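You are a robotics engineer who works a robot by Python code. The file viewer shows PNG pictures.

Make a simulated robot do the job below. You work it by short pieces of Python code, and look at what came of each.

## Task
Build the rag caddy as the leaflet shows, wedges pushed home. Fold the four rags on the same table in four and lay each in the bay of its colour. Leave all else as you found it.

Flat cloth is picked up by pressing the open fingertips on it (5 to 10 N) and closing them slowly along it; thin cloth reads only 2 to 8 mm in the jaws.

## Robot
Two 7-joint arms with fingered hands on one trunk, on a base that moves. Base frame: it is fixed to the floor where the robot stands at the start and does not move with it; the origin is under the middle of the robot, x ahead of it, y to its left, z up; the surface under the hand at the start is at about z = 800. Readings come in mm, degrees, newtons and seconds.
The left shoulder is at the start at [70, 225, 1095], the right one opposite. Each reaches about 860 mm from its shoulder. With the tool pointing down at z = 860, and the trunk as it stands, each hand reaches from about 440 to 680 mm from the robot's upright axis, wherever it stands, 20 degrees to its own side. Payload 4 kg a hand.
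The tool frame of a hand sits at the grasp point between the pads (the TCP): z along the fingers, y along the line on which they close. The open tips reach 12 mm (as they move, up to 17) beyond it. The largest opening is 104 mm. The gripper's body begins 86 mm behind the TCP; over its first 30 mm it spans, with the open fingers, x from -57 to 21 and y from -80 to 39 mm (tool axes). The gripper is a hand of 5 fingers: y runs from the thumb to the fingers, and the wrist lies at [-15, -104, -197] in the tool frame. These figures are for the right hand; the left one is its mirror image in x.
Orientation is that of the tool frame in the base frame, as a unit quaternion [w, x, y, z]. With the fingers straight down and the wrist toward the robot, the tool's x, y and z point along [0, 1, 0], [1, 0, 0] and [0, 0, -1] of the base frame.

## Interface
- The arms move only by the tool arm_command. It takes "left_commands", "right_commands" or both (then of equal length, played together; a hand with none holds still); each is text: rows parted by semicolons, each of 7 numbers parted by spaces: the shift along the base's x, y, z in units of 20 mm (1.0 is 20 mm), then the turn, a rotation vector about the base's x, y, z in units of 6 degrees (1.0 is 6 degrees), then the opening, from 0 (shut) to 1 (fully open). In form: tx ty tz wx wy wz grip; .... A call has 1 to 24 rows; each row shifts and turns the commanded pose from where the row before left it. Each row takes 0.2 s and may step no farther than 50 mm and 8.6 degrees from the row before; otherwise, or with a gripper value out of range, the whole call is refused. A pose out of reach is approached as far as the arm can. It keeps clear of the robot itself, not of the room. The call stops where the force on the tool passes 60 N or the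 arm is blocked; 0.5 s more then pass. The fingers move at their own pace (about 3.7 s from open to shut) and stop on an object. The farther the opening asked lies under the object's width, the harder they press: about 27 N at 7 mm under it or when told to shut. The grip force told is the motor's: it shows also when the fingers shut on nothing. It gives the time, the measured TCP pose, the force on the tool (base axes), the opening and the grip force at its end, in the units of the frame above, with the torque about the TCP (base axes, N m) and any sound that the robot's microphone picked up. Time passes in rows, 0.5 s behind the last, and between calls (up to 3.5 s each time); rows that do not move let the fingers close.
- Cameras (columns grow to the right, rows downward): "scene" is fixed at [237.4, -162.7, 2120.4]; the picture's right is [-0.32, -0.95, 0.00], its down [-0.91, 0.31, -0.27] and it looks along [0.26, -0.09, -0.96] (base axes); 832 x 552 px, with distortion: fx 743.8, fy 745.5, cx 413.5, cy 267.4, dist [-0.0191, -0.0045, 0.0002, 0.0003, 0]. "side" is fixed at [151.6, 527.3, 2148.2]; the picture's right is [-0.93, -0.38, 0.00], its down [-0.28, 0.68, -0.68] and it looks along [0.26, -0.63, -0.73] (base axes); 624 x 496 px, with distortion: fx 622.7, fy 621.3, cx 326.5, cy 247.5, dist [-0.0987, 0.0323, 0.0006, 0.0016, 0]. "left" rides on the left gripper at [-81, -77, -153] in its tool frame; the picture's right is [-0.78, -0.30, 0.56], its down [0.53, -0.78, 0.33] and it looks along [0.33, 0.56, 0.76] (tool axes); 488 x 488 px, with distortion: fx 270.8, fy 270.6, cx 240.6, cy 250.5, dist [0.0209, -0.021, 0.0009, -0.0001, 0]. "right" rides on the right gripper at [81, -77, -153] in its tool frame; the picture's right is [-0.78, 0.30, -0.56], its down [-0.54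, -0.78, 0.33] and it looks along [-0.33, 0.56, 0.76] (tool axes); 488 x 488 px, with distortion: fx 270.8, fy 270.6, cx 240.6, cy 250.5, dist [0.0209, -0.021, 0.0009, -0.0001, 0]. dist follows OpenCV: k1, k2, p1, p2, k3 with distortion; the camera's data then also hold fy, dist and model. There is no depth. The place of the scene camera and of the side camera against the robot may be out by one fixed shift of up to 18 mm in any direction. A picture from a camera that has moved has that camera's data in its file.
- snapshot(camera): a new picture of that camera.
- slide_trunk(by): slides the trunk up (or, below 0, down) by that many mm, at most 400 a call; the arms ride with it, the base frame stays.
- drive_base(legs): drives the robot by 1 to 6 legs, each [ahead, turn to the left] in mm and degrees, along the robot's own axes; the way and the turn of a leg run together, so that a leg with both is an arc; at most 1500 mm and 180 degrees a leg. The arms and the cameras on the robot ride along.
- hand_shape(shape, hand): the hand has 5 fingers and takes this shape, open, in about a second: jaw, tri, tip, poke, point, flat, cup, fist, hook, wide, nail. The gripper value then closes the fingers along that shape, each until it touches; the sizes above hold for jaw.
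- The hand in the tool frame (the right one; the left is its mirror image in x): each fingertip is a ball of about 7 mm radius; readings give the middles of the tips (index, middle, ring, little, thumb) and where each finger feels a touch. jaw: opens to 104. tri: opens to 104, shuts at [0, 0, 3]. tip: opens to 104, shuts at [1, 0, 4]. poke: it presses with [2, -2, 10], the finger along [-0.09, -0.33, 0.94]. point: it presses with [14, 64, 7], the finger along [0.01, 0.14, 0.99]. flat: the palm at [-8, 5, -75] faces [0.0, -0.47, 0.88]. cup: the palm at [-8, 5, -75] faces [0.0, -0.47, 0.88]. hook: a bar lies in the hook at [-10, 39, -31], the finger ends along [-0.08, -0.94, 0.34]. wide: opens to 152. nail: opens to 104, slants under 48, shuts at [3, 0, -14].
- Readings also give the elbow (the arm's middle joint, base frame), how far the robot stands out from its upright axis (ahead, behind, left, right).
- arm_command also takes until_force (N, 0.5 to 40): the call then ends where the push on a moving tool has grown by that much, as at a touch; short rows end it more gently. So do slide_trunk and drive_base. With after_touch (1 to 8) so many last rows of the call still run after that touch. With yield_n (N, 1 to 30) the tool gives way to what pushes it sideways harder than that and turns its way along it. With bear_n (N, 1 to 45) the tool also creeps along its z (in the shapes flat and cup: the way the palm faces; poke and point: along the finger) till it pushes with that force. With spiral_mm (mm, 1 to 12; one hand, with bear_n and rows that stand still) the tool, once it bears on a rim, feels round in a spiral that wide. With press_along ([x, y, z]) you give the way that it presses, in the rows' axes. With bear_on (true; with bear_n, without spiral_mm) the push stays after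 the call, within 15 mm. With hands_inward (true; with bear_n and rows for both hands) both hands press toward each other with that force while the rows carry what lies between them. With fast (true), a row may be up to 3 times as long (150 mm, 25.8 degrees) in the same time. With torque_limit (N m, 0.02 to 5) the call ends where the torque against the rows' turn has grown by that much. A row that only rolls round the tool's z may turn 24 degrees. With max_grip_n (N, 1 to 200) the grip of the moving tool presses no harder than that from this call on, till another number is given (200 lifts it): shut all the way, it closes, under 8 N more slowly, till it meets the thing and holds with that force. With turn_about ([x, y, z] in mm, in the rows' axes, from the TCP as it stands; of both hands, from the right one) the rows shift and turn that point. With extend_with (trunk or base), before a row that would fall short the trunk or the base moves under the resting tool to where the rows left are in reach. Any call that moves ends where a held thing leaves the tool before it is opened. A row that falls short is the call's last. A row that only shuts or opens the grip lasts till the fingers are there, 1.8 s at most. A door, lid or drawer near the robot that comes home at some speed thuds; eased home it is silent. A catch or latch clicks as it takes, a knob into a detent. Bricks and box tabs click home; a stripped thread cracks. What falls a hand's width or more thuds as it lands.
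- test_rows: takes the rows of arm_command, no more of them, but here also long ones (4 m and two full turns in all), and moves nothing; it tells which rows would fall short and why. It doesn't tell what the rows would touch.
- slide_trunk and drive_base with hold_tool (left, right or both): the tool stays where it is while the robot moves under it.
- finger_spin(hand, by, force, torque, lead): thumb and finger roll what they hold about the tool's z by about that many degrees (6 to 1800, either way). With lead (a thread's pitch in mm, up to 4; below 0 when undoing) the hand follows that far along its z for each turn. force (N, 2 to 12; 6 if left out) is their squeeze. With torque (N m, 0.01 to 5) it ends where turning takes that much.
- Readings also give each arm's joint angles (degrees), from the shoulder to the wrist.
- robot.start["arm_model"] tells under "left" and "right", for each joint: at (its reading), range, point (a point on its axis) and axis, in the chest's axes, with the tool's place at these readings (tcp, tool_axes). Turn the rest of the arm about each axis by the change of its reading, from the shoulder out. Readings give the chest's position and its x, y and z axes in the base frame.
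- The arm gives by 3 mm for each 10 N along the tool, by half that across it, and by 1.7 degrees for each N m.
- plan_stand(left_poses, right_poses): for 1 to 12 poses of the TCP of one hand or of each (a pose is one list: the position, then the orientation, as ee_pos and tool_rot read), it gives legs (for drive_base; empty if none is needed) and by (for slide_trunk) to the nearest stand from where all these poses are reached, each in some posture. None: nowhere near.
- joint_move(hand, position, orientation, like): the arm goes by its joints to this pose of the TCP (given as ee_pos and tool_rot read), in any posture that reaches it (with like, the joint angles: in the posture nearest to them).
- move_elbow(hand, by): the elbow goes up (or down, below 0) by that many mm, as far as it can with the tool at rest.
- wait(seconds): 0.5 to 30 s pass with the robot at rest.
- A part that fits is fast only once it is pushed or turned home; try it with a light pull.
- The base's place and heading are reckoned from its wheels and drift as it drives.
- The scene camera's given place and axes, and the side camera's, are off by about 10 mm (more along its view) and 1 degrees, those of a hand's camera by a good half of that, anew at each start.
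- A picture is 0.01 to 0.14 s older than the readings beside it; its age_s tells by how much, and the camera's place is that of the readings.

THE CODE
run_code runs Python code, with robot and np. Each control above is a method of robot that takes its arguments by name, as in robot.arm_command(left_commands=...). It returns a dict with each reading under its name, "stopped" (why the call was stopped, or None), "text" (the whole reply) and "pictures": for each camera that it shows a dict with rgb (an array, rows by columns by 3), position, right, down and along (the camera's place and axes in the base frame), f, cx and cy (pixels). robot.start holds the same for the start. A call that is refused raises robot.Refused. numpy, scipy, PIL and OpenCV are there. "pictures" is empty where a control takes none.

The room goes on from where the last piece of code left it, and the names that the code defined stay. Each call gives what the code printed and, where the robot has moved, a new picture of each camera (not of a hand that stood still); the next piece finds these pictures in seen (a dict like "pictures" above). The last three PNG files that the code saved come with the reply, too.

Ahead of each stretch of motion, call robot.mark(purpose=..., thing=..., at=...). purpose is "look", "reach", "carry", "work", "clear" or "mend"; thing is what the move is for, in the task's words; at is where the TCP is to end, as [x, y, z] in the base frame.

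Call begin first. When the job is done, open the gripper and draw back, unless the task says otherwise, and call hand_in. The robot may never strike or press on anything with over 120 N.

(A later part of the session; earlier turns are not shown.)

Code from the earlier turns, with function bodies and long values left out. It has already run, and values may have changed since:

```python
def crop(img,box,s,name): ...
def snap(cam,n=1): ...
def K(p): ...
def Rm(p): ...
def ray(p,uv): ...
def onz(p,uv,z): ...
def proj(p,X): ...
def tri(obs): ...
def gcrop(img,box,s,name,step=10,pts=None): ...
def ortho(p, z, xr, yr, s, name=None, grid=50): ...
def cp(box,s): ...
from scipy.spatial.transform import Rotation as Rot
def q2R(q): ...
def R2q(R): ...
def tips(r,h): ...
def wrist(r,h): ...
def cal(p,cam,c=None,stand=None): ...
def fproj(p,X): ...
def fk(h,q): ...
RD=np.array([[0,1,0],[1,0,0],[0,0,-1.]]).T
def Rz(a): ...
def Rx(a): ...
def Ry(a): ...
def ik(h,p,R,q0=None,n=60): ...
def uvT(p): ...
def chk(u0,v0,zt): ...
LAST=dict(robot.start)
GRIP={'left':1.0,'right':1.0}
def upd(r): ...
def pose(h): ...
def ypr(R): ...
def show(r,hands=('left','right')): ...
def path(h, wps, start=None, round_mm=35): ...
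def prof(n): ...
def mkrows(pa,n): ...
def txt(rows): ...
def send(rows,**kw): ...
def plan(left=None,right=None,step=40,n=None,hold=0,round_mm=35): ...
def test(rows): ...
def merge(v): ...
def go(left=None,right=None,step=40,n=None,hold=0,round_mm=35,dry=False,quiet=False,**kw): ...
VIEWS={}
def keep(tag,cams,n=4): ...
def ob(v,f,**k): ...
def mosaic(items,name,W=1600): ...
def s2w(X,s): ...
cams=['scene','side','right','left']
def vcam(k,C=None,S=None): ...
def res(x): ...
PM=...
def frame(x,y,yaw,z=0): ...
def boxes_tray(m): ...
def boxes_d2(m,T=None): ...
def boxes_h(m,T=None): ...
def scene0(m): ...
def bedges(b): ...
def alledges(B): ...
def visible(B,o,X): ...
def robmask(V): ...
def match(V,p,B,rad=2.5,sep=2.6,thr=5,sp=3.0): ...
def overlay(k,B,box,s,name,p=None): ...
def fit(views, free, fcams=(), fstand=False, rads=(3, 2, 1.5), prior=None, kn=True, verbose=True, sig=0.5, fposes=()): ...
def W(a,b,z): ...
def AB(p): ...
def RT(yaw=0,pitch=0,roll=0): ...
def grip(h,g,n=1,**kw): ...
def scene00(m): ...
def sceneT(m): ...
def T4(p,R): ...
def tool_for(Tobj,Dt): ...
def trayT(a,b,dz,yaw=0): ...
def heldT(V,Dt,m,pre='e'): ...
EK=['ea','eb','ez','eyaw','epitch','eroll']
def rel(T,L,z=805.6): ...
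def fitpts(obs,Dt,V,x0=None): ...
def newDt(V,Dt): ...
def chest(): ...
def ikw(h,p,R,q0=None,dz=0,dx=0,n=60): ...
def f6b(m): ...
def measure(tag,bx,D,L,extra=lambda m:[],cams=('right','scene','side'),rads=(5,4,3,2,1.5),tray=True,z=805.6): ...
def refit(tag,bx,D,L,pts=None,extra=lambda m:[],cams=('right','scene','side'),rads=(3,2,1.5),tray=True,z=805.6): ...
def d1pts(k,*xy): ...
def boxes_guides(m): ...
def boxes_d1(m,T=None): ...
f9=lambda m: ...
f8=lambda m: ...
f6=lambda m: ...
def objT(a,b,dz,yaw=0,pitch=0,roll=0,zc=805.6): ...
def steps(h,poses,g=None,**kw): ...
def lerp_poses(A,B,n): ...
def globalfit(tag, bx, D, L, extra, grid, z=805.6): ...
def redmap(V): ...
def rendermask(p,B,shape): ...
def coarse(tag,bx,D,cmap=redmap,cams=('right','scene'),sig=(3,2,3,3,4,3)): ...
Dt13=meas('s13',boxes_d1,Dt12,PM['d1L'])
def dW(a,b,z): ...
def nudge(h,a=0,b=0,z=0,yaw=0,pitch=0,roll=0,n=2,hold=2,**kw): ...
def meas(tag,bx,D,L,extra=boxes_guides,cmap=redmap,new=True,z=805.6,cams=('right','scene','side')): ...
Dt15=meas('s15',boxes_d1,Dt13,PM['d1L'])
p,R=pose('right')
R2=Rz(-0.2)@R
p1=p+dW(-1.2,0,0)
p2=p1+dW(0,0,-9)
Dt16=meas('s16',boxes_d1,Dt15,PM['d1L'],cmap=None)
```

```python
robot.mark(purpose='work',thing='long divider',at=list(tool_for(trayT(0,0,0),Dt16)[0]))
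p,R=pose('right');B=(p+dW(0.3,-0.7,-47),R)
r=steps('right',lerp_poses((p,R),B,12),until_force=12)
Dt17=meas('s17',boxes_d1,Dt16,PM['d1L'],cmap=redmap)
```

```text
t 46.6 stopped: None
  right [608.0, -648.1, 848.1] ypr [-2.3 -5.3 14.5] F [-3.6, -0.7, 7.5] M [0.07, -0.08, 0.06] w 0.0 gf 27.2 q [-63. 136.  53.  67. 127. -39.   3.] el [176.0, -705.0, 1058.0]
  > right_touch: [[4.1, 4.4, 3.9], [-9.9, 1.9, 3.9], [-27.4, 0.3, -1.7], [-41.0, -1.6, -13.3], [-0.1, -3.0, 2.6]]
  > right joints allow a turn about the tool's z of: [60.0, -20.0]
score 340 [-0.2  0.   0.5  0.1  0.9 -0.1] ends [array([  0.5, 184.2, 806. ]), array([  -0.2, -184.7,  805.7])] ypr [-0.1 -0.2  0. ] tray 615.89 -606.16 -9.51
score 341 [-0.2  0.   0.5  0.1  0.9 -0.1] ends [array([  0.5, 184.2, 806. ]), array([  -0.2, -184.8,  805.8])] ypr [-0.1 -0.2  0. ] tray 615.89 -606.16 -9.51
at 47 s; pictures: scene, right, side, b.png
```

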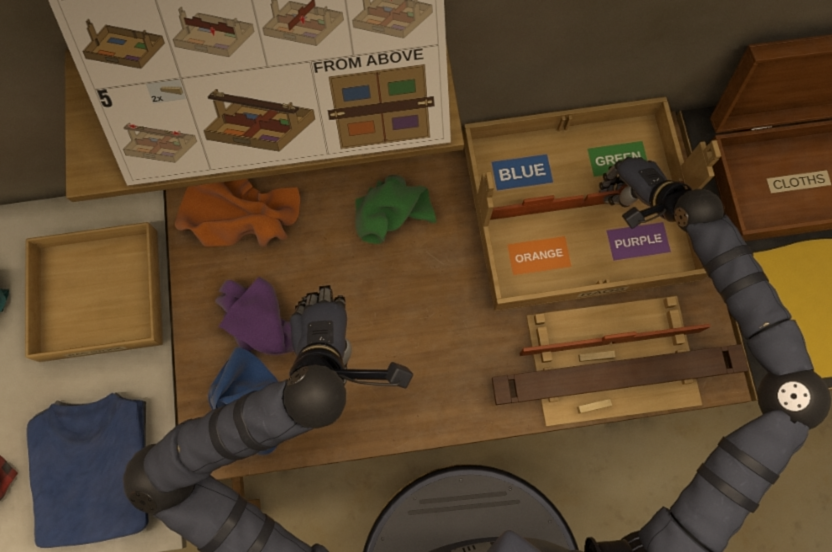

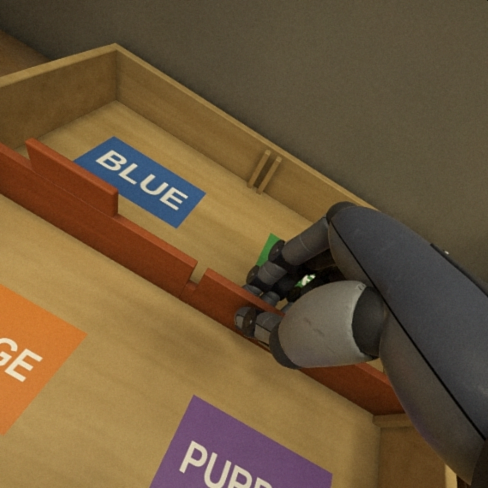

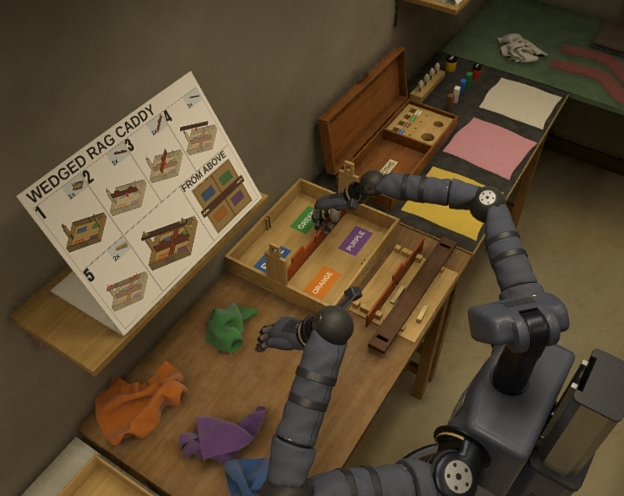

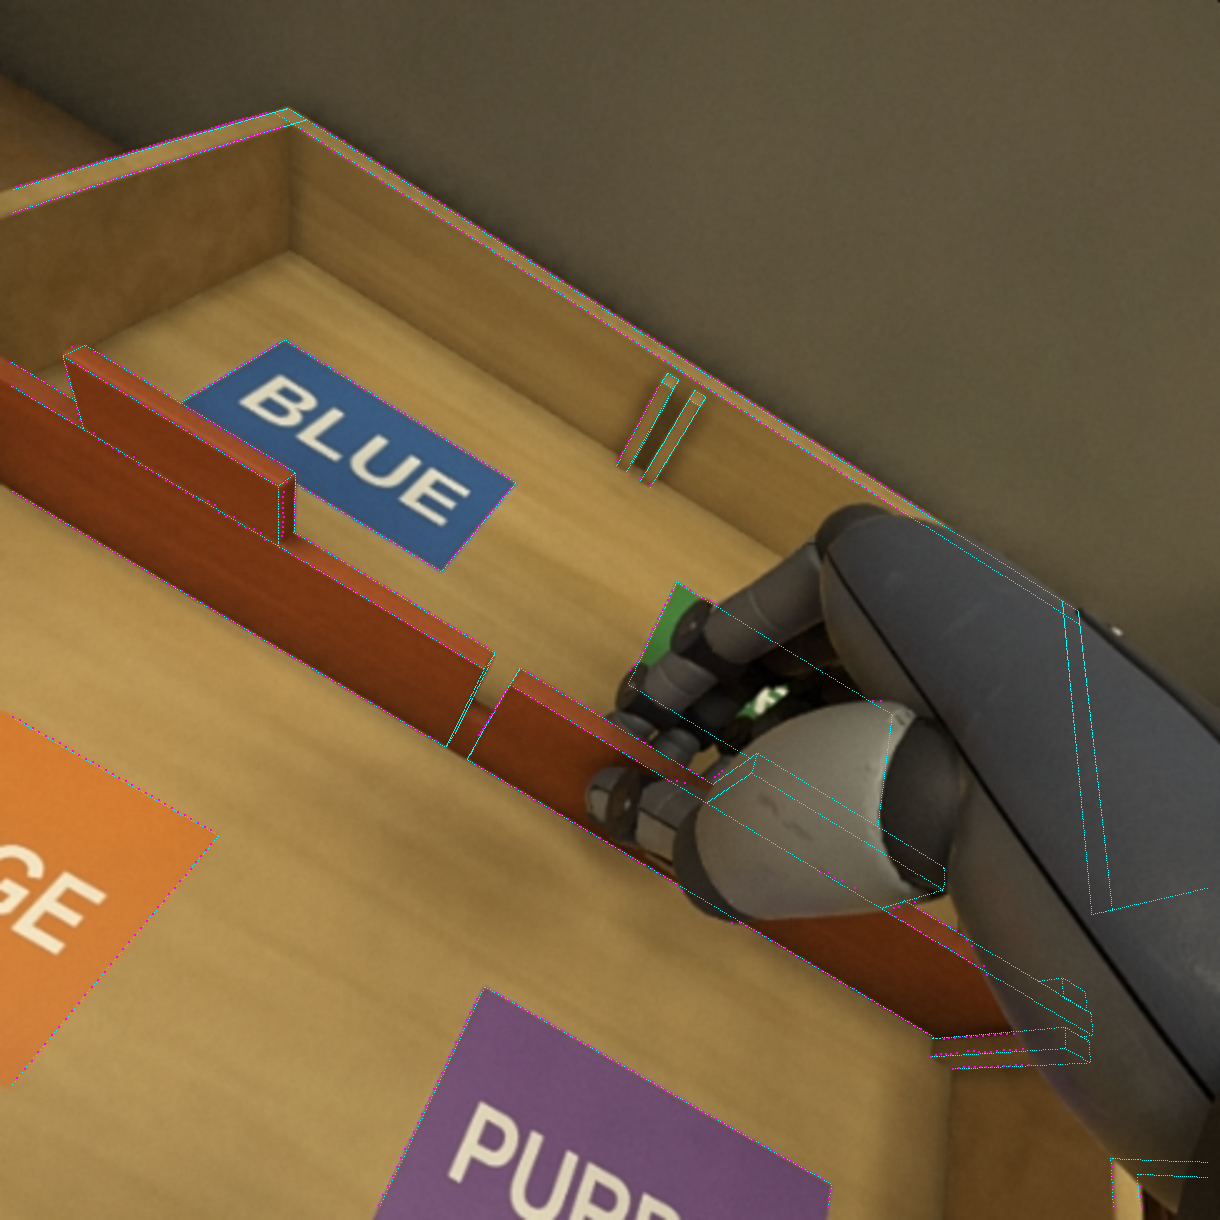

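```python
def RF(x,y,z): c,C=chest(); p=c+C@np.array([x,y,0.]); p[2]=z; return p
p,R=pose('right')
pback=W(-225,-80,1000)
robot.mark(purpose='clear',thing='long divider',at=list(pback))
r=send({'right':[[0,0,0.1,0,0,0,0.25],[0]*6+[0.25]]})
go(right=[(p+[0,0,60],None,0.3),(W(-110,-60,985),),(pback,RT())],dry=True)
r=go(right=[(p+[0,0,60],None,0.3),(W(-110,-60,985),),(pback,RT())],step=35)
keep('s18',['right','scene','side'])
r=upd(robot.slide_trunk(by=260,hold_tool='both')); show(r); print(r['chest position'])
keep('s19',['right','scene','side','left'])
```

```text
10 rows: every row is in reach
right fingertips at the last pose, as now bent (base frame): [[401.0, -646.0, 996.0], [399.0, -662.0, 996.0], [395.0, -679.0, 1000.0], [393.0, -694.0, 1012.0], [360.0, -645.0, 997.0]]
t 50.3 stopped: None
  right [380.7, -648.5, 999.5] ypr [-9.7 -0.2  0. ] F [-2.2, 0.4, 0.4] M [0.11, -0.22, -0.12] w 30.2 gf 0.0 q [-13. 118.  40. 106. 105. -71.  31.] el [-10.0, -736.1, 1112.0]
  > right joints allow a turn about the tool's z of: [100.0, -120.0]
t 54.7 stopped: None
  left [461.2, -111.4, 1049.1] ypr [-12.3   0.2   0.1] F [-1.8, -0.7, 0.5] M [0.09, -0.04, 0.08] w 103.7 gf 0.0 q [ 86.  62. -79. 136.  59. -86.  74.] el [327.0, 232.1, 1209.0]
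  right [381.0, -648.4, 999.2] ypr [-9.5  0.   0. ] F [-3.2, 1.3, 0.8] M [-0.13, -0.27, -0.13] w 30.2 gf 0.1 q [-36. 107.  24. 123.  64. -46.  54.] el [4.0, -767.0, 1288.0]
[-20.5, -209.9, 1215.7]
at 55 s; pictures: scene, right, side
```

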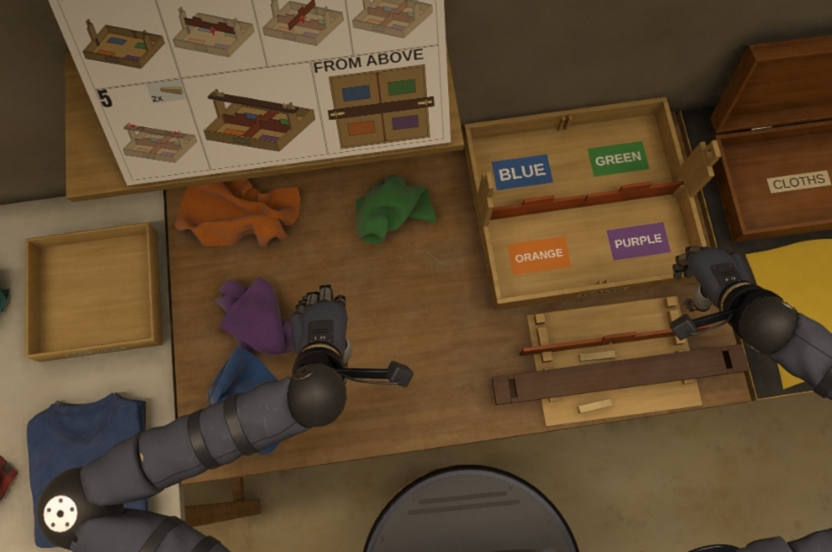

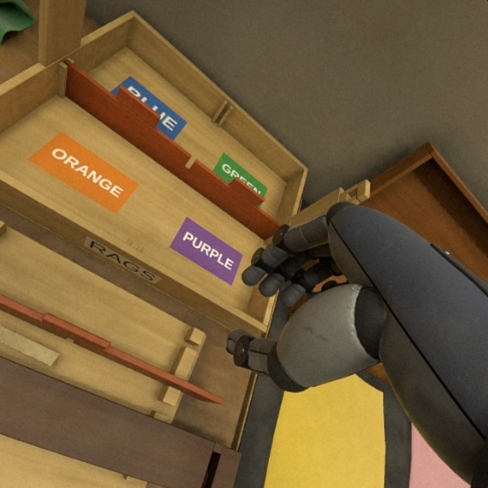

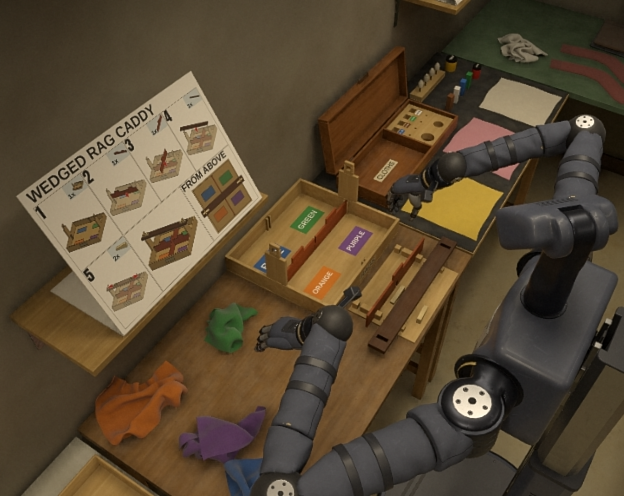

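```python
def d1seat(m): return boxes_d1(m,frame(m['tx'],m['ty'],m['tyaw']))
def boxes_d2(m,T=None):
    T=frame(m['d2x'],m['d2y'],m['d2yaw']) if T is None else T;t=[-m['dt'],m['dt']]
    return [(T,t,[-m['d2L'],m['d2L']],[m['dz0'],m['dz1']],'d2'),(T,t,[-m['tab2'],m['tab2']],[m['dz1'],m['dz1']+m['tabh']],'tab')]
def scene1(m): return boxes_tray(m)+boxes_guides(m)+d1seat(m)+boxes_d2(m)+boxes_h(m)
fit([('s19_right',scene1),('s19_scene',scene1),('s19_side',scene1)],['tx','ty','tyaw','d2x','d2y','d2yaw','hx','hy','hyaw'],rads=(5,4,3,2,1.5),fposes=['s19_scene','s19_side'])
overlay('s19_right',scene1(PM),(0,0,488,488),2.5,'b.png')
print(AB([PM['d2x'],PM['d2y'],0]),AB([PM['hx'],PM['hy'],0]))
R2=Rz(PM['d2yaw'])@RD;p2=np.array([PM['d2x'],PM['d2y'],950])
qb,e,an,mg,el=ikw('right',p2,R2,[0,45,0,125,30,-70,20]);print(qb,e,mg,el)
qa=np.array(LAST['right_joint angles']);c,C=chest()
for s in np.linspace(0,1,6):
    t,R,P_,_=fk('right',qa*(1-s)+qb*s);print(np.round(AB(C@t+c)),ypr(C@R),np.round(AB(C@P_[3]+c)))
q=qb
for nm,p,R in [('pick',p2-[0,0,80],R2)]+[('y%d'%y,W(-250+250*abs(y)/90,0,940),RT(y)) for y in (-30,-60,-90)]+[('seat',W(0,0,868),RT(-90))]:
    q,e,an,mg,el=ikw('right',p,R,q);print(nm,np.round(q),round(e,1),round(mg),np.round(AB(el)))
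q=qb
for nm,p,R in [('y%d'%y,W(-250+250*abs(y)/90,0,940),RT(y)) for y in (30,60,90)]+[('seat',W(0,0,868),RT(90))]:
    q,e,an,mg,el=ikw('right',p,R,q);print(nm,np.round(q),round(e,1),round(mg),np.round(AB(el)))
```

```text
tx=615.75(0.04) ty=-606.43(0.04) tyaw=-9.50(0.02) d2x=355.50(0.22) d2y=-562.05(1.13) d2yaw=-10.66(0.03) hx=296.15(0.07) hy=-552.22(0.18) hyaw=-10.63(0.04)
s19_scene 0.07 0.03 0.13 0.00 0.00 0.00
s19_side -0.09 -0.07 0.09 0.00 0.00 0.01
[('s19_right', 1276, 0.19), ('s19_scene', 1061, 0.18), ('s19_side', 332, 0.15)]
[-264.     0.8    0. ] [-324.2    0.7    0. ]
[ 22.7  63.2 -29.1 134.8  40.6 -80.9  50.9] 2.3437142008433856e-13 9.208259293304991 [  12.  -744.3 1077.1]
[-225.  -80. 1000.] [-9.5 -0.1 -0.1] [-576. -259. 1288.]
[-250. -114.  987.] [-15.2   0.5  -1.7] [-613. -270. 1254.]
[-269. -118.  969.] [-18.2   1.3  -1.5] [-633. -272. 1208.]
[-276.  -96.  952.] [-18.4   1.9  -0.6] [-632. -268. 1159.]
[-273.  -54.  944.] [-15.7   1.7   0.2] [-611. -255. 1113.]
[-264.    1.  950.] [-10.7  -0.   -0. ] [-573. -236. 1077.]
pick [ 16.  62. -38. 129.  29. -69.  54.] 0.0 15 [-588. -232. 1063.]
y-30 [ 61.  53. -69. 115.  37. -91.  83.] 0.0 24 [-457. -203. 1118.]
y-60 [ 87.  36. -99.  87.  53. -92. 111.] 0.0 23 [-365. -132. 1196.]
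y-90 [ 85.   8. -97.  32.  60. -95. 112.] 0.0 20 [-309.   14. 1183.]
seat [ 76.   1. -87.  16.  48. -87. 108.] 0.0 14 [-314.   58. 1136.]
y30 [ 41.  57. -40. 107.  66. -65.   4.] 0.0 37 [-514. -219. 1082.]
y60 [ 59.  43. -50.  72.  89. -72. -46.] 0.0 43 [-423. -167. 1098.]
y90 [  82.   13.  -56.    5.   93.  -92. -103.] 28.0 3 [-315.  -17. 1181.]
seat [  76.   13.  -56.    5.   94.  -86. -106.] 38.9 3 [-320.  -15. 1146.]
at 55 s; pictures: b.png
```

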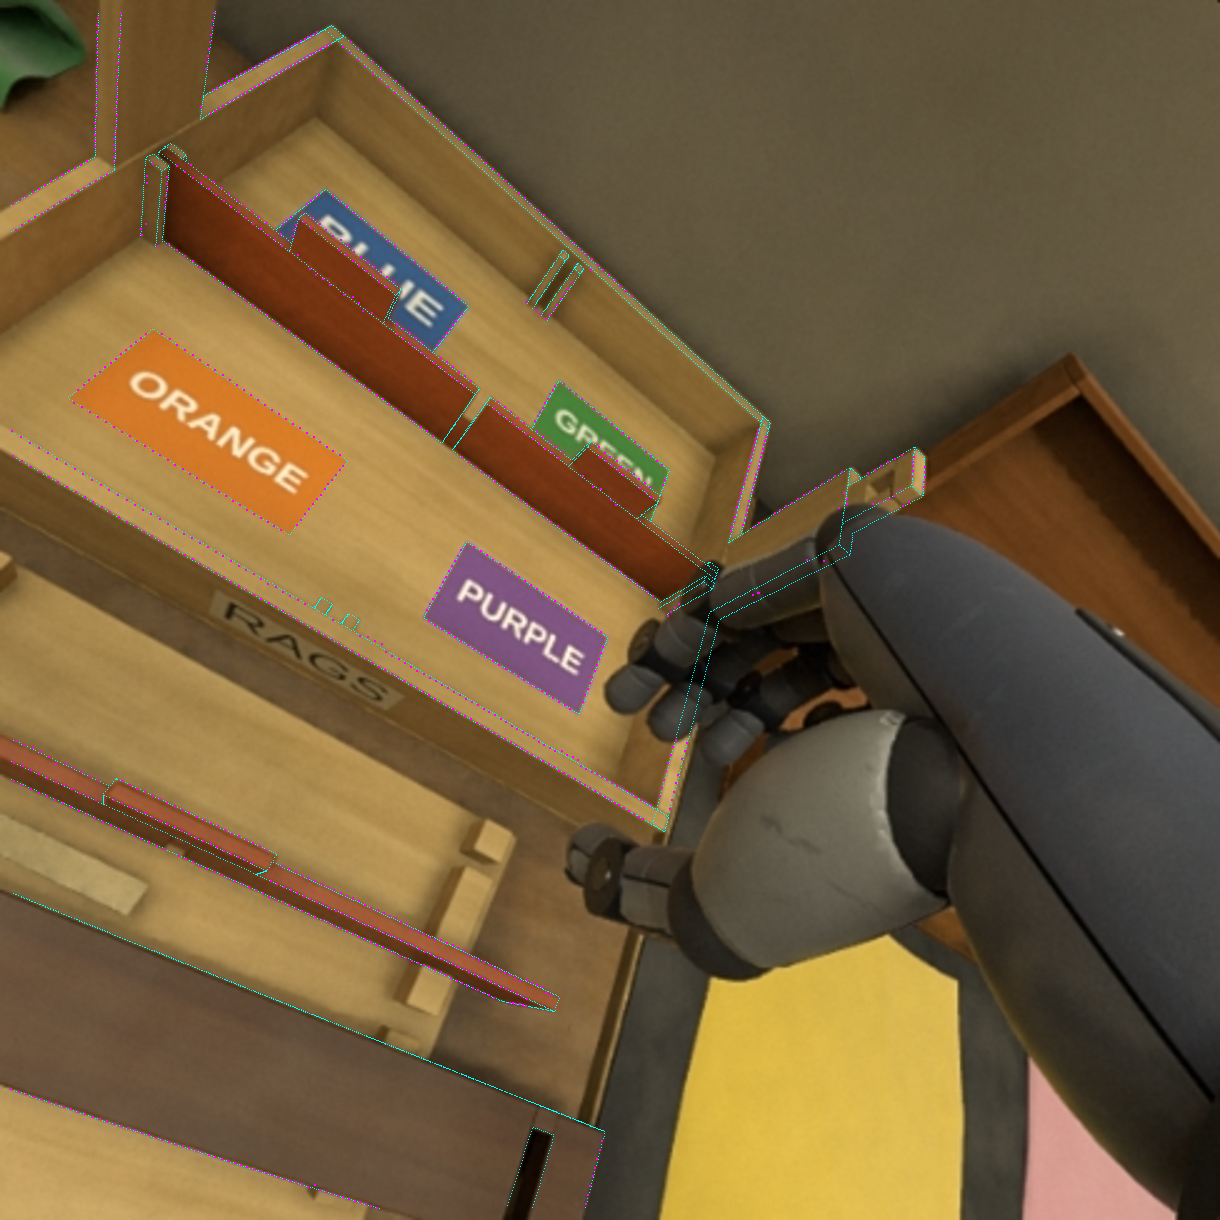

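```python
robot.mark(purpose='reach',thing='cross divider',at=[PM['d2x'],PM['d2y'],870])
r=upd(robot.joint_move(hand='right',position=list(p2),orientation=R2q(R2),like=[8,48,-15,134,32,-80,36])); show(r,['right'])
r=upd(robot.hand_shape(shape='tri',hand='right')); show(r,['right']); print(r['right_fingertips']); GRIP['right']=1.0
keep('s20',['right','scene','side'])
fit([('s20_right',scene1),('s20_scene',scene1),('s20_side',scene1)],['tx','ty','tyaw','d2x','d2y','d2yaw','hx','hy','hyaw'],rads=(4,3,2,1.5),fposes=['s20_scene','s20_side'])
```

```text
t 57.0 stopped: None
  right [356.0, -562.0, 949.6] ypr [-10.7  -0.   -0.2] F [-2.4, -1.4, 0.1] M [0.35, -0.39, 0.05] w 30.2 gf 0.1 q [ 17.  56. -20. 135.  38. -86.  45.] el [12.0, -724.0, 1040.0]
t 57.9 stopped: None
  right [355.8, -562.2, 949.5] ypr [-10.7  -0.   -0.2] F [-2.4, -1.5, 0.2] M [0.36, -0.39, 0.05] w 97.6 gf 0.0 q [ 16.  56. -20. 135.  38. -86.  45.] el [11.0, -724.0, 1040.0]
[[8.5, 57.4, 3.5], [-8.0, 58.1, 4.2], [-25.2, -6.9, -51.9], [-37.2, -9.4, -58.3], [-0.1, -57.9, 2.2]]
tx=615.43(0.04) ty=-606.39(0.04) tyaw=-9.46(0.01) d2x=355.04(0.05) d2y=-562.81(0.19) d2yaw=-10.59(0.02) hx=295.87(0.05) hy=-552.52(0.19) hyaw=-10.58(0.02)
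s20_scene 0.13 0.14 0.14 -0.01 0.01 -0.04
s20_side 0.00 -0.06 0.13 -0.00 0.01 -0.01
[('s20_right', 1319, 0.18), ('s20_scene', 1034, 0.19), ('s20_side', 308, 0.17)]
at 65 s; pictures: scene, right, side
```

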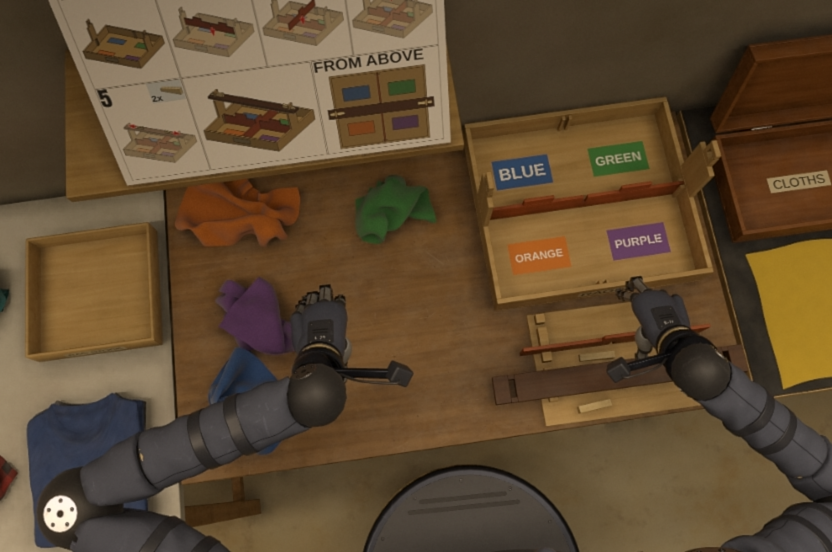

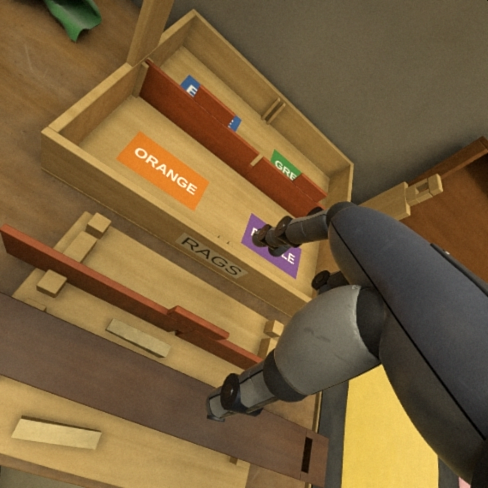

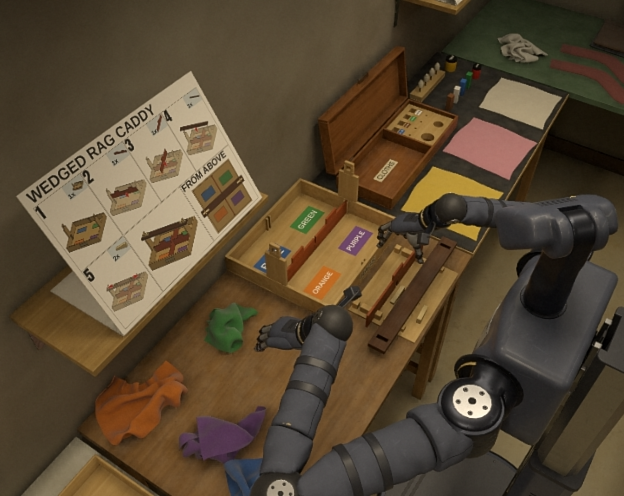

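```python
R2=Rz(PM['d2yaw'])@RD;g2=np.array([PM['d2x'],PM['d2y'],870])+dW(0.7,0,0)
r=go(right=[(g2,R2,0.16)],n=11)
r=grip('right',0,3)
keep('s21',['right'])
fit([('s21_right',scene1)],['tx','ty','tyaw','d2x','d2y','d2yaw'],rads=(3,2,1.5))
D2=np.linalg.inv(T4(*pose('right')))@frame(PM['d2x'],PM['d2y'],PM['d2yaw'])
print(D2[:3,3],Rot.from_matrix(RD@D2[:3,:3]).as_euler('ZYX',degrees=True))
```

```text
t 70.0 stopped: None
  right [355.8, -563.5, 870.0] ypr [-10.7  -0.   -0.2] F [-1.9, 0.8, 0.2] M [0.05, -0.14, 0.16] w 15.8 gf 0.1 q [  7.  54. -24. 129.  28. -74.  44.] el [-16.0, -710.0, 1019.0]
  > right joints allow a turn about the tool's z of: [50.0, -230.0]
t 71.9 stopped: None
  right [356.2, -563.3, 870.0] ypr [-10.6  -0.   -0.2] F [-3.0, 1.5, 0.6] M [-0.09, -0.33, 0.13] w 0.4 gf 26.7 q [  7.  54. -24. 129.  28. -74.  44.] el [-16.0, -710.0, 1019.0]
  > left_mean force: [-0.84, 0.84, 0.96]
  > right_mean force: [-2.63, 1.15, 0.64]
  > right_touch: [[2.8, 3.3, 2.8], [-7.9, 3.1, 4.7], -, -, [-0.6, -3.4, 3.3]]
  > right joints allow a turn about the tool's z of: [50.0, -230.0]
  tips [[5.0, 7.9, 4.1], [-7.8, 6.8, 4.7], [-24.4, -6.4, -64.6], [-35.5, -7.0, -69.1], [-0.1, -7.1, 2.7]]
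tx=615.46(0.05) ty=-606.32(0.04) tyaw=-9.41(0.02) d2x=355.57(0.05) d2y=-562.34(0.15) d2yaw=-10.51(0.03)
[('s21_right', 1107, 0.25)]
[  3.3  -1.  870. ] [0.  0.  0.2]
at 72 s; pictures: scene, right, side
```

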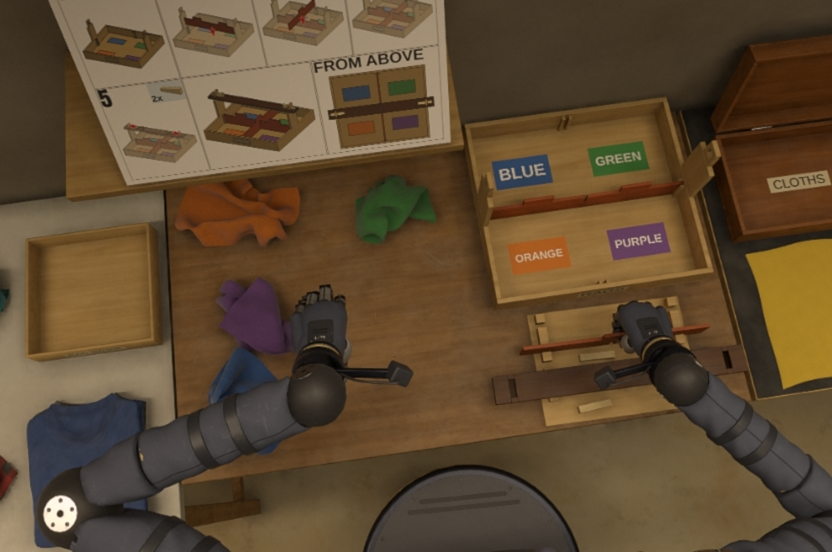

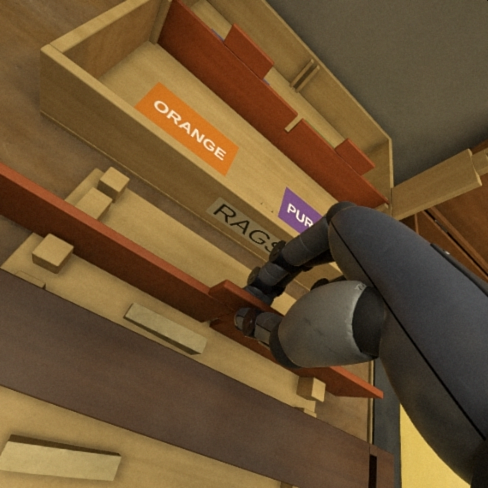

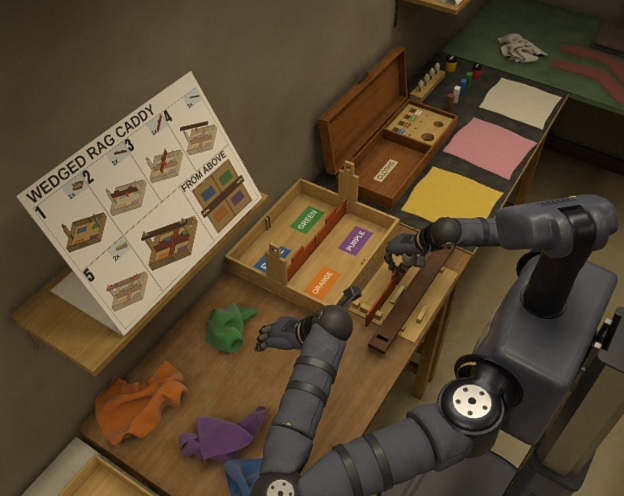

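```python
p,R=pose('right')
wp=[(p+[0,0,95],),tool_for(objT(-50,0,98,-75),D2),tool_for(objT(0,0,76,-90),D2)]
go(right=wp,step=30,dry=True)
robot.mark(purpose='carry',thing='cross divider',at=list(tool_for(objT(0,0,0,-90),D2)[0]))
r=go(right=wp,step=30,hold=2);print(r['right_fingertips'],r['chest position'])
ex1=lambda m: boxes_guides(m)+d1seat(m)
D22=meas('s22',boxes_d2,D2,PM['d2L'],extra=ex1)
```

```text
21 rows: every row is in reach
right fingertips at the last pose, as now bent (base frame): [[616.0, -614.0, 942.0], [604.0, -612.0, 942.0], [589.0, -597.0, 1010.0], [579.0, -594.0, 1015.0], [615.0, -599.0, 943.0]]
t 76.7 stopped: None
  right [613.5, -606.7, 946.1] ypr [-99.6   0.2   0.2] F [-1.0, -2.0, -1.6] M [0.16, -0.01, 0.01] w 0.0 gf 26.8 q [  72.    5.  -47.   35.    9. -105.  100.] el [306.0, -529.0, 1125.0]
  > left_mean force: [0.72, 0.06, -1.42]
  > right_mean force: [-0.76, -1.99, -2.07]
  > right_touch: [[7.8, 3.7, 4.4], [-9.5, 2.8, 3.4], -, -, [-1.1, -3.4, 3.6]]
  > right joints allow a turn about the tool's z of: [10.0, -160.0]
[[7.5, 7.7, 5.5], [-8.8, 7.3, 3.9], [-24.6, -3.3, -64.5], [-36.4, -5.0, -70.9], [0.2, -6.8, 2.2]] [-20.3, -209.9, 1215.0]
score 83 [-4.6 -2.4  5.1 -3.9  3.3 -7.4] ends [array([158.4,  -2.8, 866.9]), array([-167.9,   17.3,  907.3])] ypr [-94.    3.6  -7.1] tray 613.48 -606.32 -9.52
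score 320 [-1.6 -3.1  0.2 -3.1  8.2 -3. ] ends [array([161.2,  -1.2, 874.7]), array([-167.4,   14.4,  889.7])] ypr [-93.1   8.5  -2.6] tray 613.49 -606.30 -9.52
at 77 s; pictures: scene, right, side, b.png
```

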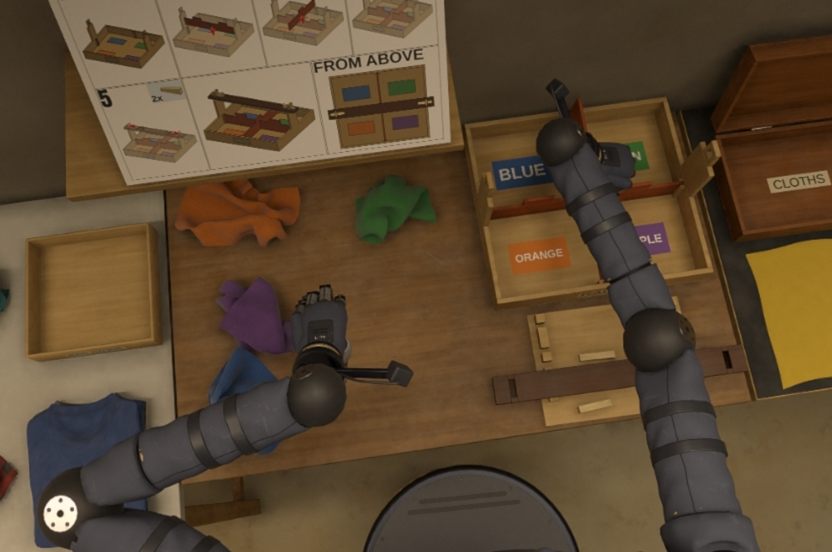

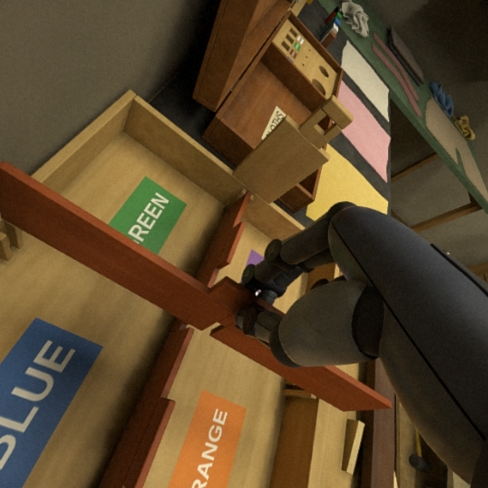

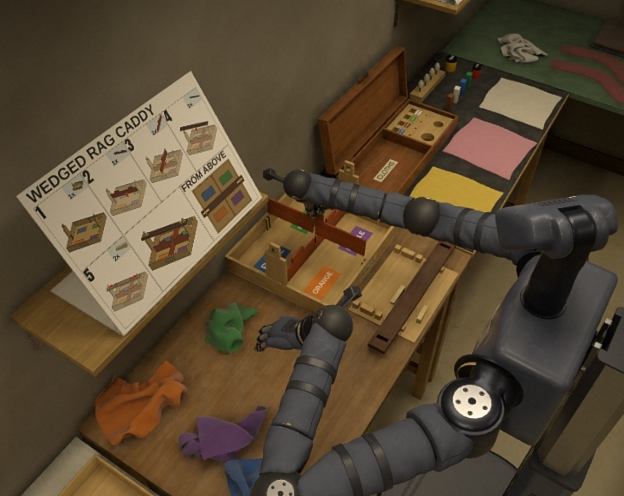

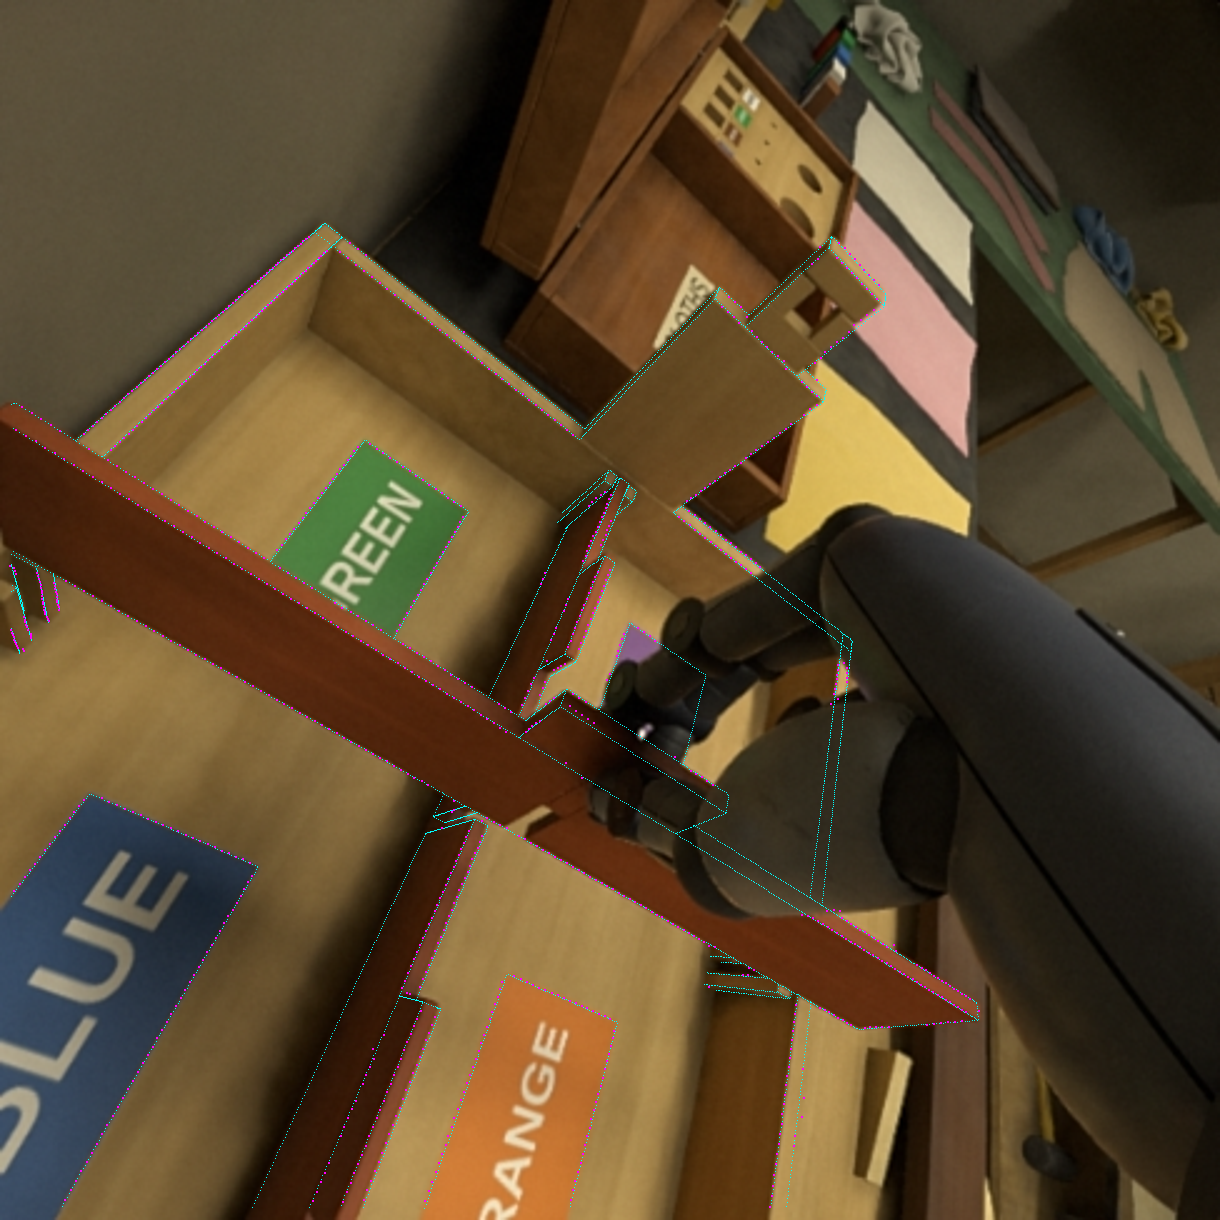

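```python
T22=heldT(VIEWS['s22_right'],D22,PM); T17=heldT(VIEWS['s17_right'],Dt17,PM)
def noedge(B): return B
f22=lambda m: boxes_tray(m)+ex1(m)+boxes_d2(m,heldT(VIEWS['s22_right'],D22,m))
PM.update(d2x0=353.55,d2y0=-561.6,d2yaw0=-9.9,hx0=294.28,hy0=-551.79,hyaw0=-9.94,d1x=397.83,d1y=-569.17,d1yaw=-9.9,tx=615.3,ty=-606.3)
def scene00(m):
    m2=dict(m,tx=m['tx0'],ty=m['ty0'],tyaw=m['tyaw0'],d2x=m['d2x0'],d2y=m['d2y0'],d2yaw=m['d2yaw0'],hx=m['hx0'],hy=m['hy0'],hyaw=m['hyaw0']); return scene0(m2)
FV=[(k,scene00) for k in ['s3_scene','s3_side','s3_right','s3_left','s0_right','s2_right','s4_right']]+[(k,scene1) for k in ['s19_right','s19_scene','s19_side','s19_left','s20_right','s21_right']]+[('s22_right',f22),('s22_side',f22)]
free=[k for k in PM if k not in('zb','gg','gt','gp','sl','tw','pt','dt','mt','ma','ta','pa','tab0','tab1','tab2','tabh')]
fit(FV,free,cams,True,rads=(4,2.5,1.5),fposes=['s0_right','s2_right','s3_right','s4_right','s19_right','s20_right','s21_right','s22_right'])
D22=newDt(VIEWS['s22_right'],D22)
D22=meas('s22',boxes_d2,D22,PM['d2L'],extra=ex1,new=False,cmap=None)
```

```text
tx=614.68(0.33) ty=-605.81(0.33) tyaw=-9.51(0.05) zf=805.99(0.60) zr=858.60(0.58) Ha=174.59(0.11) Hb=194.46(0.12) la=84.37(0.06) lb=94.37(0.07) wa=29.82(0.03) wb=54.77(0.05) pb=190.08(0.12) zs=959.07(0.55) zt=1000.17(0.55) d1x=396.96(0.30) d1y=-568.73(0.32) d1yaw=-9.91(0.06) d1L=184.22(0.21) dz0=806.51(0.60) dz1=857.33(0.58) d2x=354.64(0.30) d2y=-561.71(0.34) d2yaw=-10.62(0.05) d2L=164.43(0.21) hx=295.31(0.32) hy=-552.11(0.49) hyaw=-10.61(0.05) hL=222.63(0.23) hW=24.11(0.04) hz1=831.89(0.66) hz0=818.65(0.87) mb=191.02(0.32) tx0=606.50(0.33) ty0=-605.23(0.33) tyaw0=-9.90(0.05) ea=-0.84(0.44) eb=0.72(0.44) ez=-0.29(0.49) eyaw=0.01(0.08) epitch=-0.03(0.14) eroll=0.09(0.11) gz=859.40(0.89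) d2x0=352.78(0.31) d2y0=-561.12(0.35) d2yaw0=-9.92(0.06) hx0=293.59(0.32) hy0=-551.62(0.43) hyaw0=-9.96(0.06)
scene 0.11 3.41 -7.53 0.43 -0.50 -0.45 sd 0.88 0.89 0.82 0.04 0.04 0.05
side 1.31 5.11 -1.09 -0.31 1.16 0.09 sd 1.68 1.70 1.39 0.06 0.06 0.05
right -5.72 -3.84 4.25 -0.12 -0.14 0.24 sd 0.35 0.29 0.50 0.04 0.03 0.04
left -0.30 -1.71 1.93 0.66 -0.16 -0.19 sd 0.43 0.37 0.65 0.05 0.04 0.05
{'A': array([ 4.7, -1.8, -0. ]), 'B': array([0., 0., 0.])}
s0_right -0.27 -0.69 -0.10 -0.05 -0.03 -0.01
s2_right -0.04 0.29 0.41 0.00 -0.00 0.01
s3_right -0.07 0.03 0.17 -0.03 0.03 -0.03
s4_right 0.06 0.21 0.02 0.03 0.02 -0.00
s19_right -0.12 0.20 0.01 0.01 0.01 -0.03
s20_right 0.13 -0.19 -0.13 -0.02 0.01 -0.00
s21_right 0.08 0.15 -0.01 0.05 0.00 0.05
s22_right -0.02 -0.17 -0.33 0.01 -0.05 0.02
[('s3_scene', 953, 0.17), ('s3_side', 327, 0.15), ('s3_right', 1339, 0.17), ('s3_left', 273, 0.19), ('s0_right', 967, 0.19), ('s2_right', 637, 0.21), ('s4_right', 1388, 0.2), ('s19_right', 1279, 0.19), ('s19_scene', 1061, 0.18), ('s19_side', 335, 0.15), ('s19_left', 299, 0.18), ('s20_right', 1324, 0.17), ('s21_right', 1099, 0.22), ('s22_right', 1081, 0.2), ('s22_side', 206, 0.17)]
score 319 [ 0.1 -0.4 -0.1 -0.  -0.  -0.1] ends [array([160.8,  -1.2, 874.5]), array([-167.4,   14.5,  889.3])] ypr [-93.1   8.5  -2.6] tray 614.16 -605.74 -9.52
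at 77 s; pictures: b.png
```

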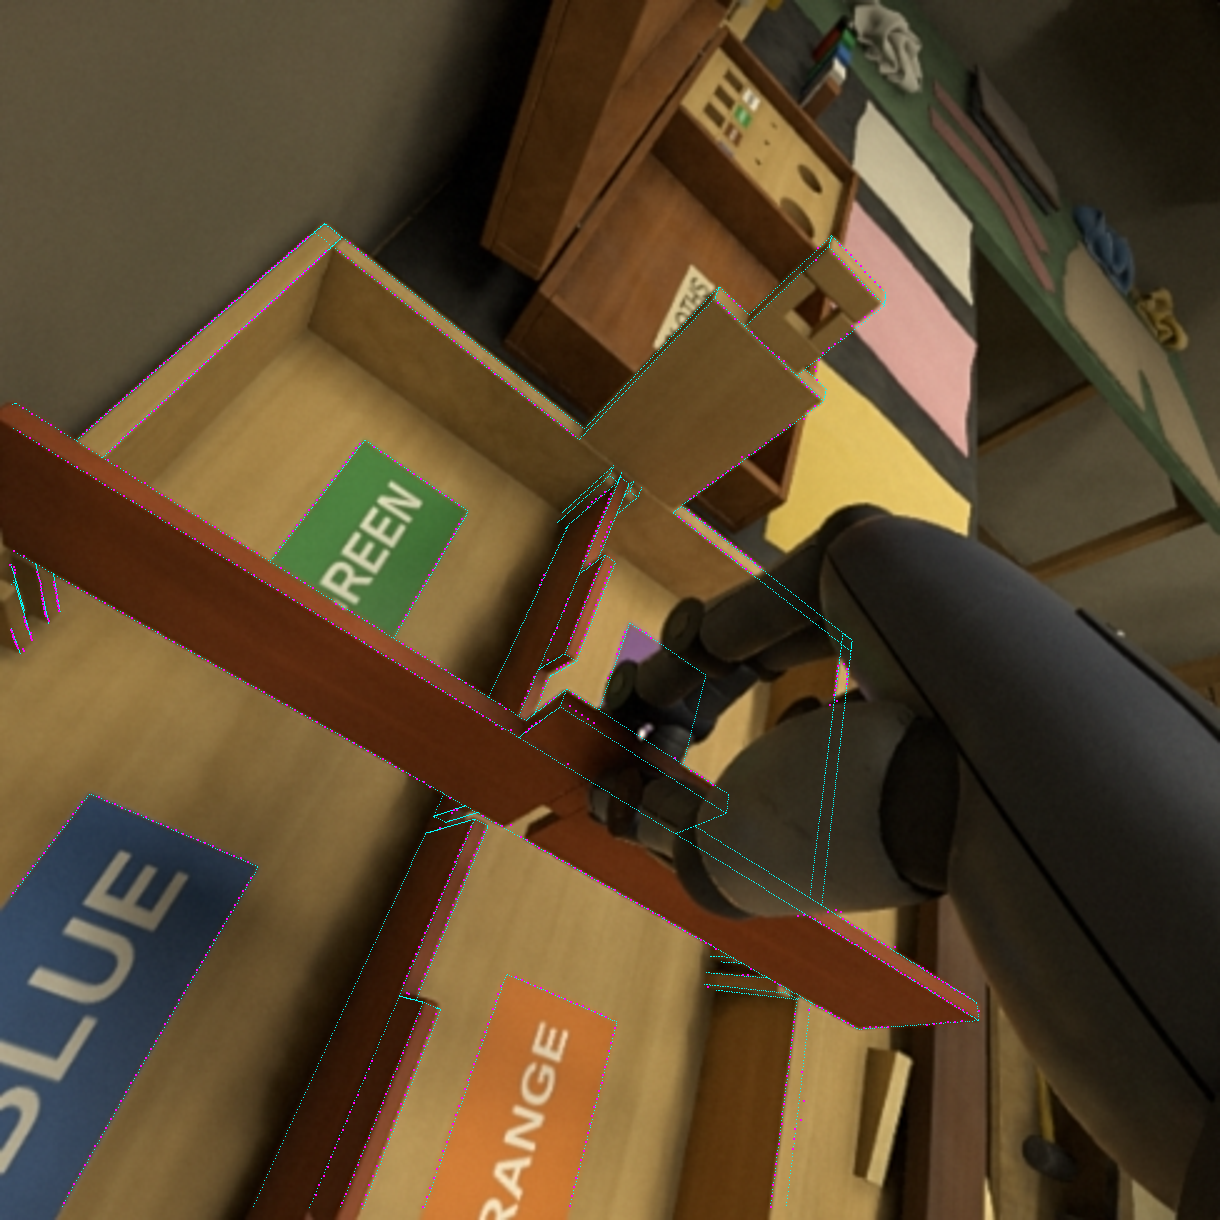

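```python
PM['gz']=855.7
def objT(a,b,dz,yaw=0,pitch=0,roll=0,zc=None):
    C=np.eye(4);C[2,3]=PM['dz0'] if zc is None else zc
    return trayT(a,b,dz)@C@T4([0,0,0],Rz(yaw)@Ry(pitch)@Rx(roll))@np.linalg.inv(C)
B=tool_for(objT(0,0,56,-90),D22)
go(right=[B,tool_for(objT(0,0,-4,-90),D22)],step=10,dry=True)
r=steps('right',lerp_poses(pose('right'),B,5)+[B]*3);print(r['right_fingertips'])
D23=meas('s23',boxes_d2,D22,PM['d2L'],extra=ex1,z=PM['dz0'])
```

```text
13 rows: every row is in reach
right fingertips at the last pose, as now bent (base frame): [[622.0, -613.0, 863.0], [605.0, -610.0, 863.0], [589.0, -587.0, 929.0], [577.0, -584.0, 934.0], [615.0, -597.0, 863.0]]
t 78.4 stopped: None
  right [615.1, -603.4, 925.9] ypr [-96.7  -8.4   2.3] F [-2.3, -1.7, -2.7] M [0.16, -0.27, 0.28] w 0.0 gf 26.9 q [  68.    4.  -52.   38.    4. -104.  103.] el [301.0, -522.0, 1104.0]
  > left_mean force: [-0.22, -0.42, -1.65]
  > right_mean force: [-2.59, -0.66, -2.29]
  > right_touch: [[9.3, 4.7, 4.6], [-8.3, 1.7, 4.3], -, -, [-0.1, -3.5, 3.1]]
  > right joints allow a turn about the tool's z of: [10.0, -160.0]
[[9.2, 8.2, 4.4], [-9.0, 5.9, 4.3], [-24.6, -3.3, -64.5], [-36.4, -5.0, -70.9], [2.0, -7.9, 3.5]]
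score 45 [ 3.2 -4.4 -4.4 -2.6 -0.4 -3.9] ends [array([157.6, -10. , 846.5]), array([-170.1,    4.5,  869.1])] ypr [-92.5  -0.4  -3.9] tray 614.27 -605.80 -9.51
score 337 [ 1.2  1.5 -0.4 -2.8 -2.7 -0.4] ends [array([165.6,  -9.7, 860.5]), array([-162.9,    5.6,  863. ])] ypr [-92.6  -2.8  -0.4] tray 614.27 -605.81 -9.51
at 78 s; pictures: scene, right, side, b.png
```

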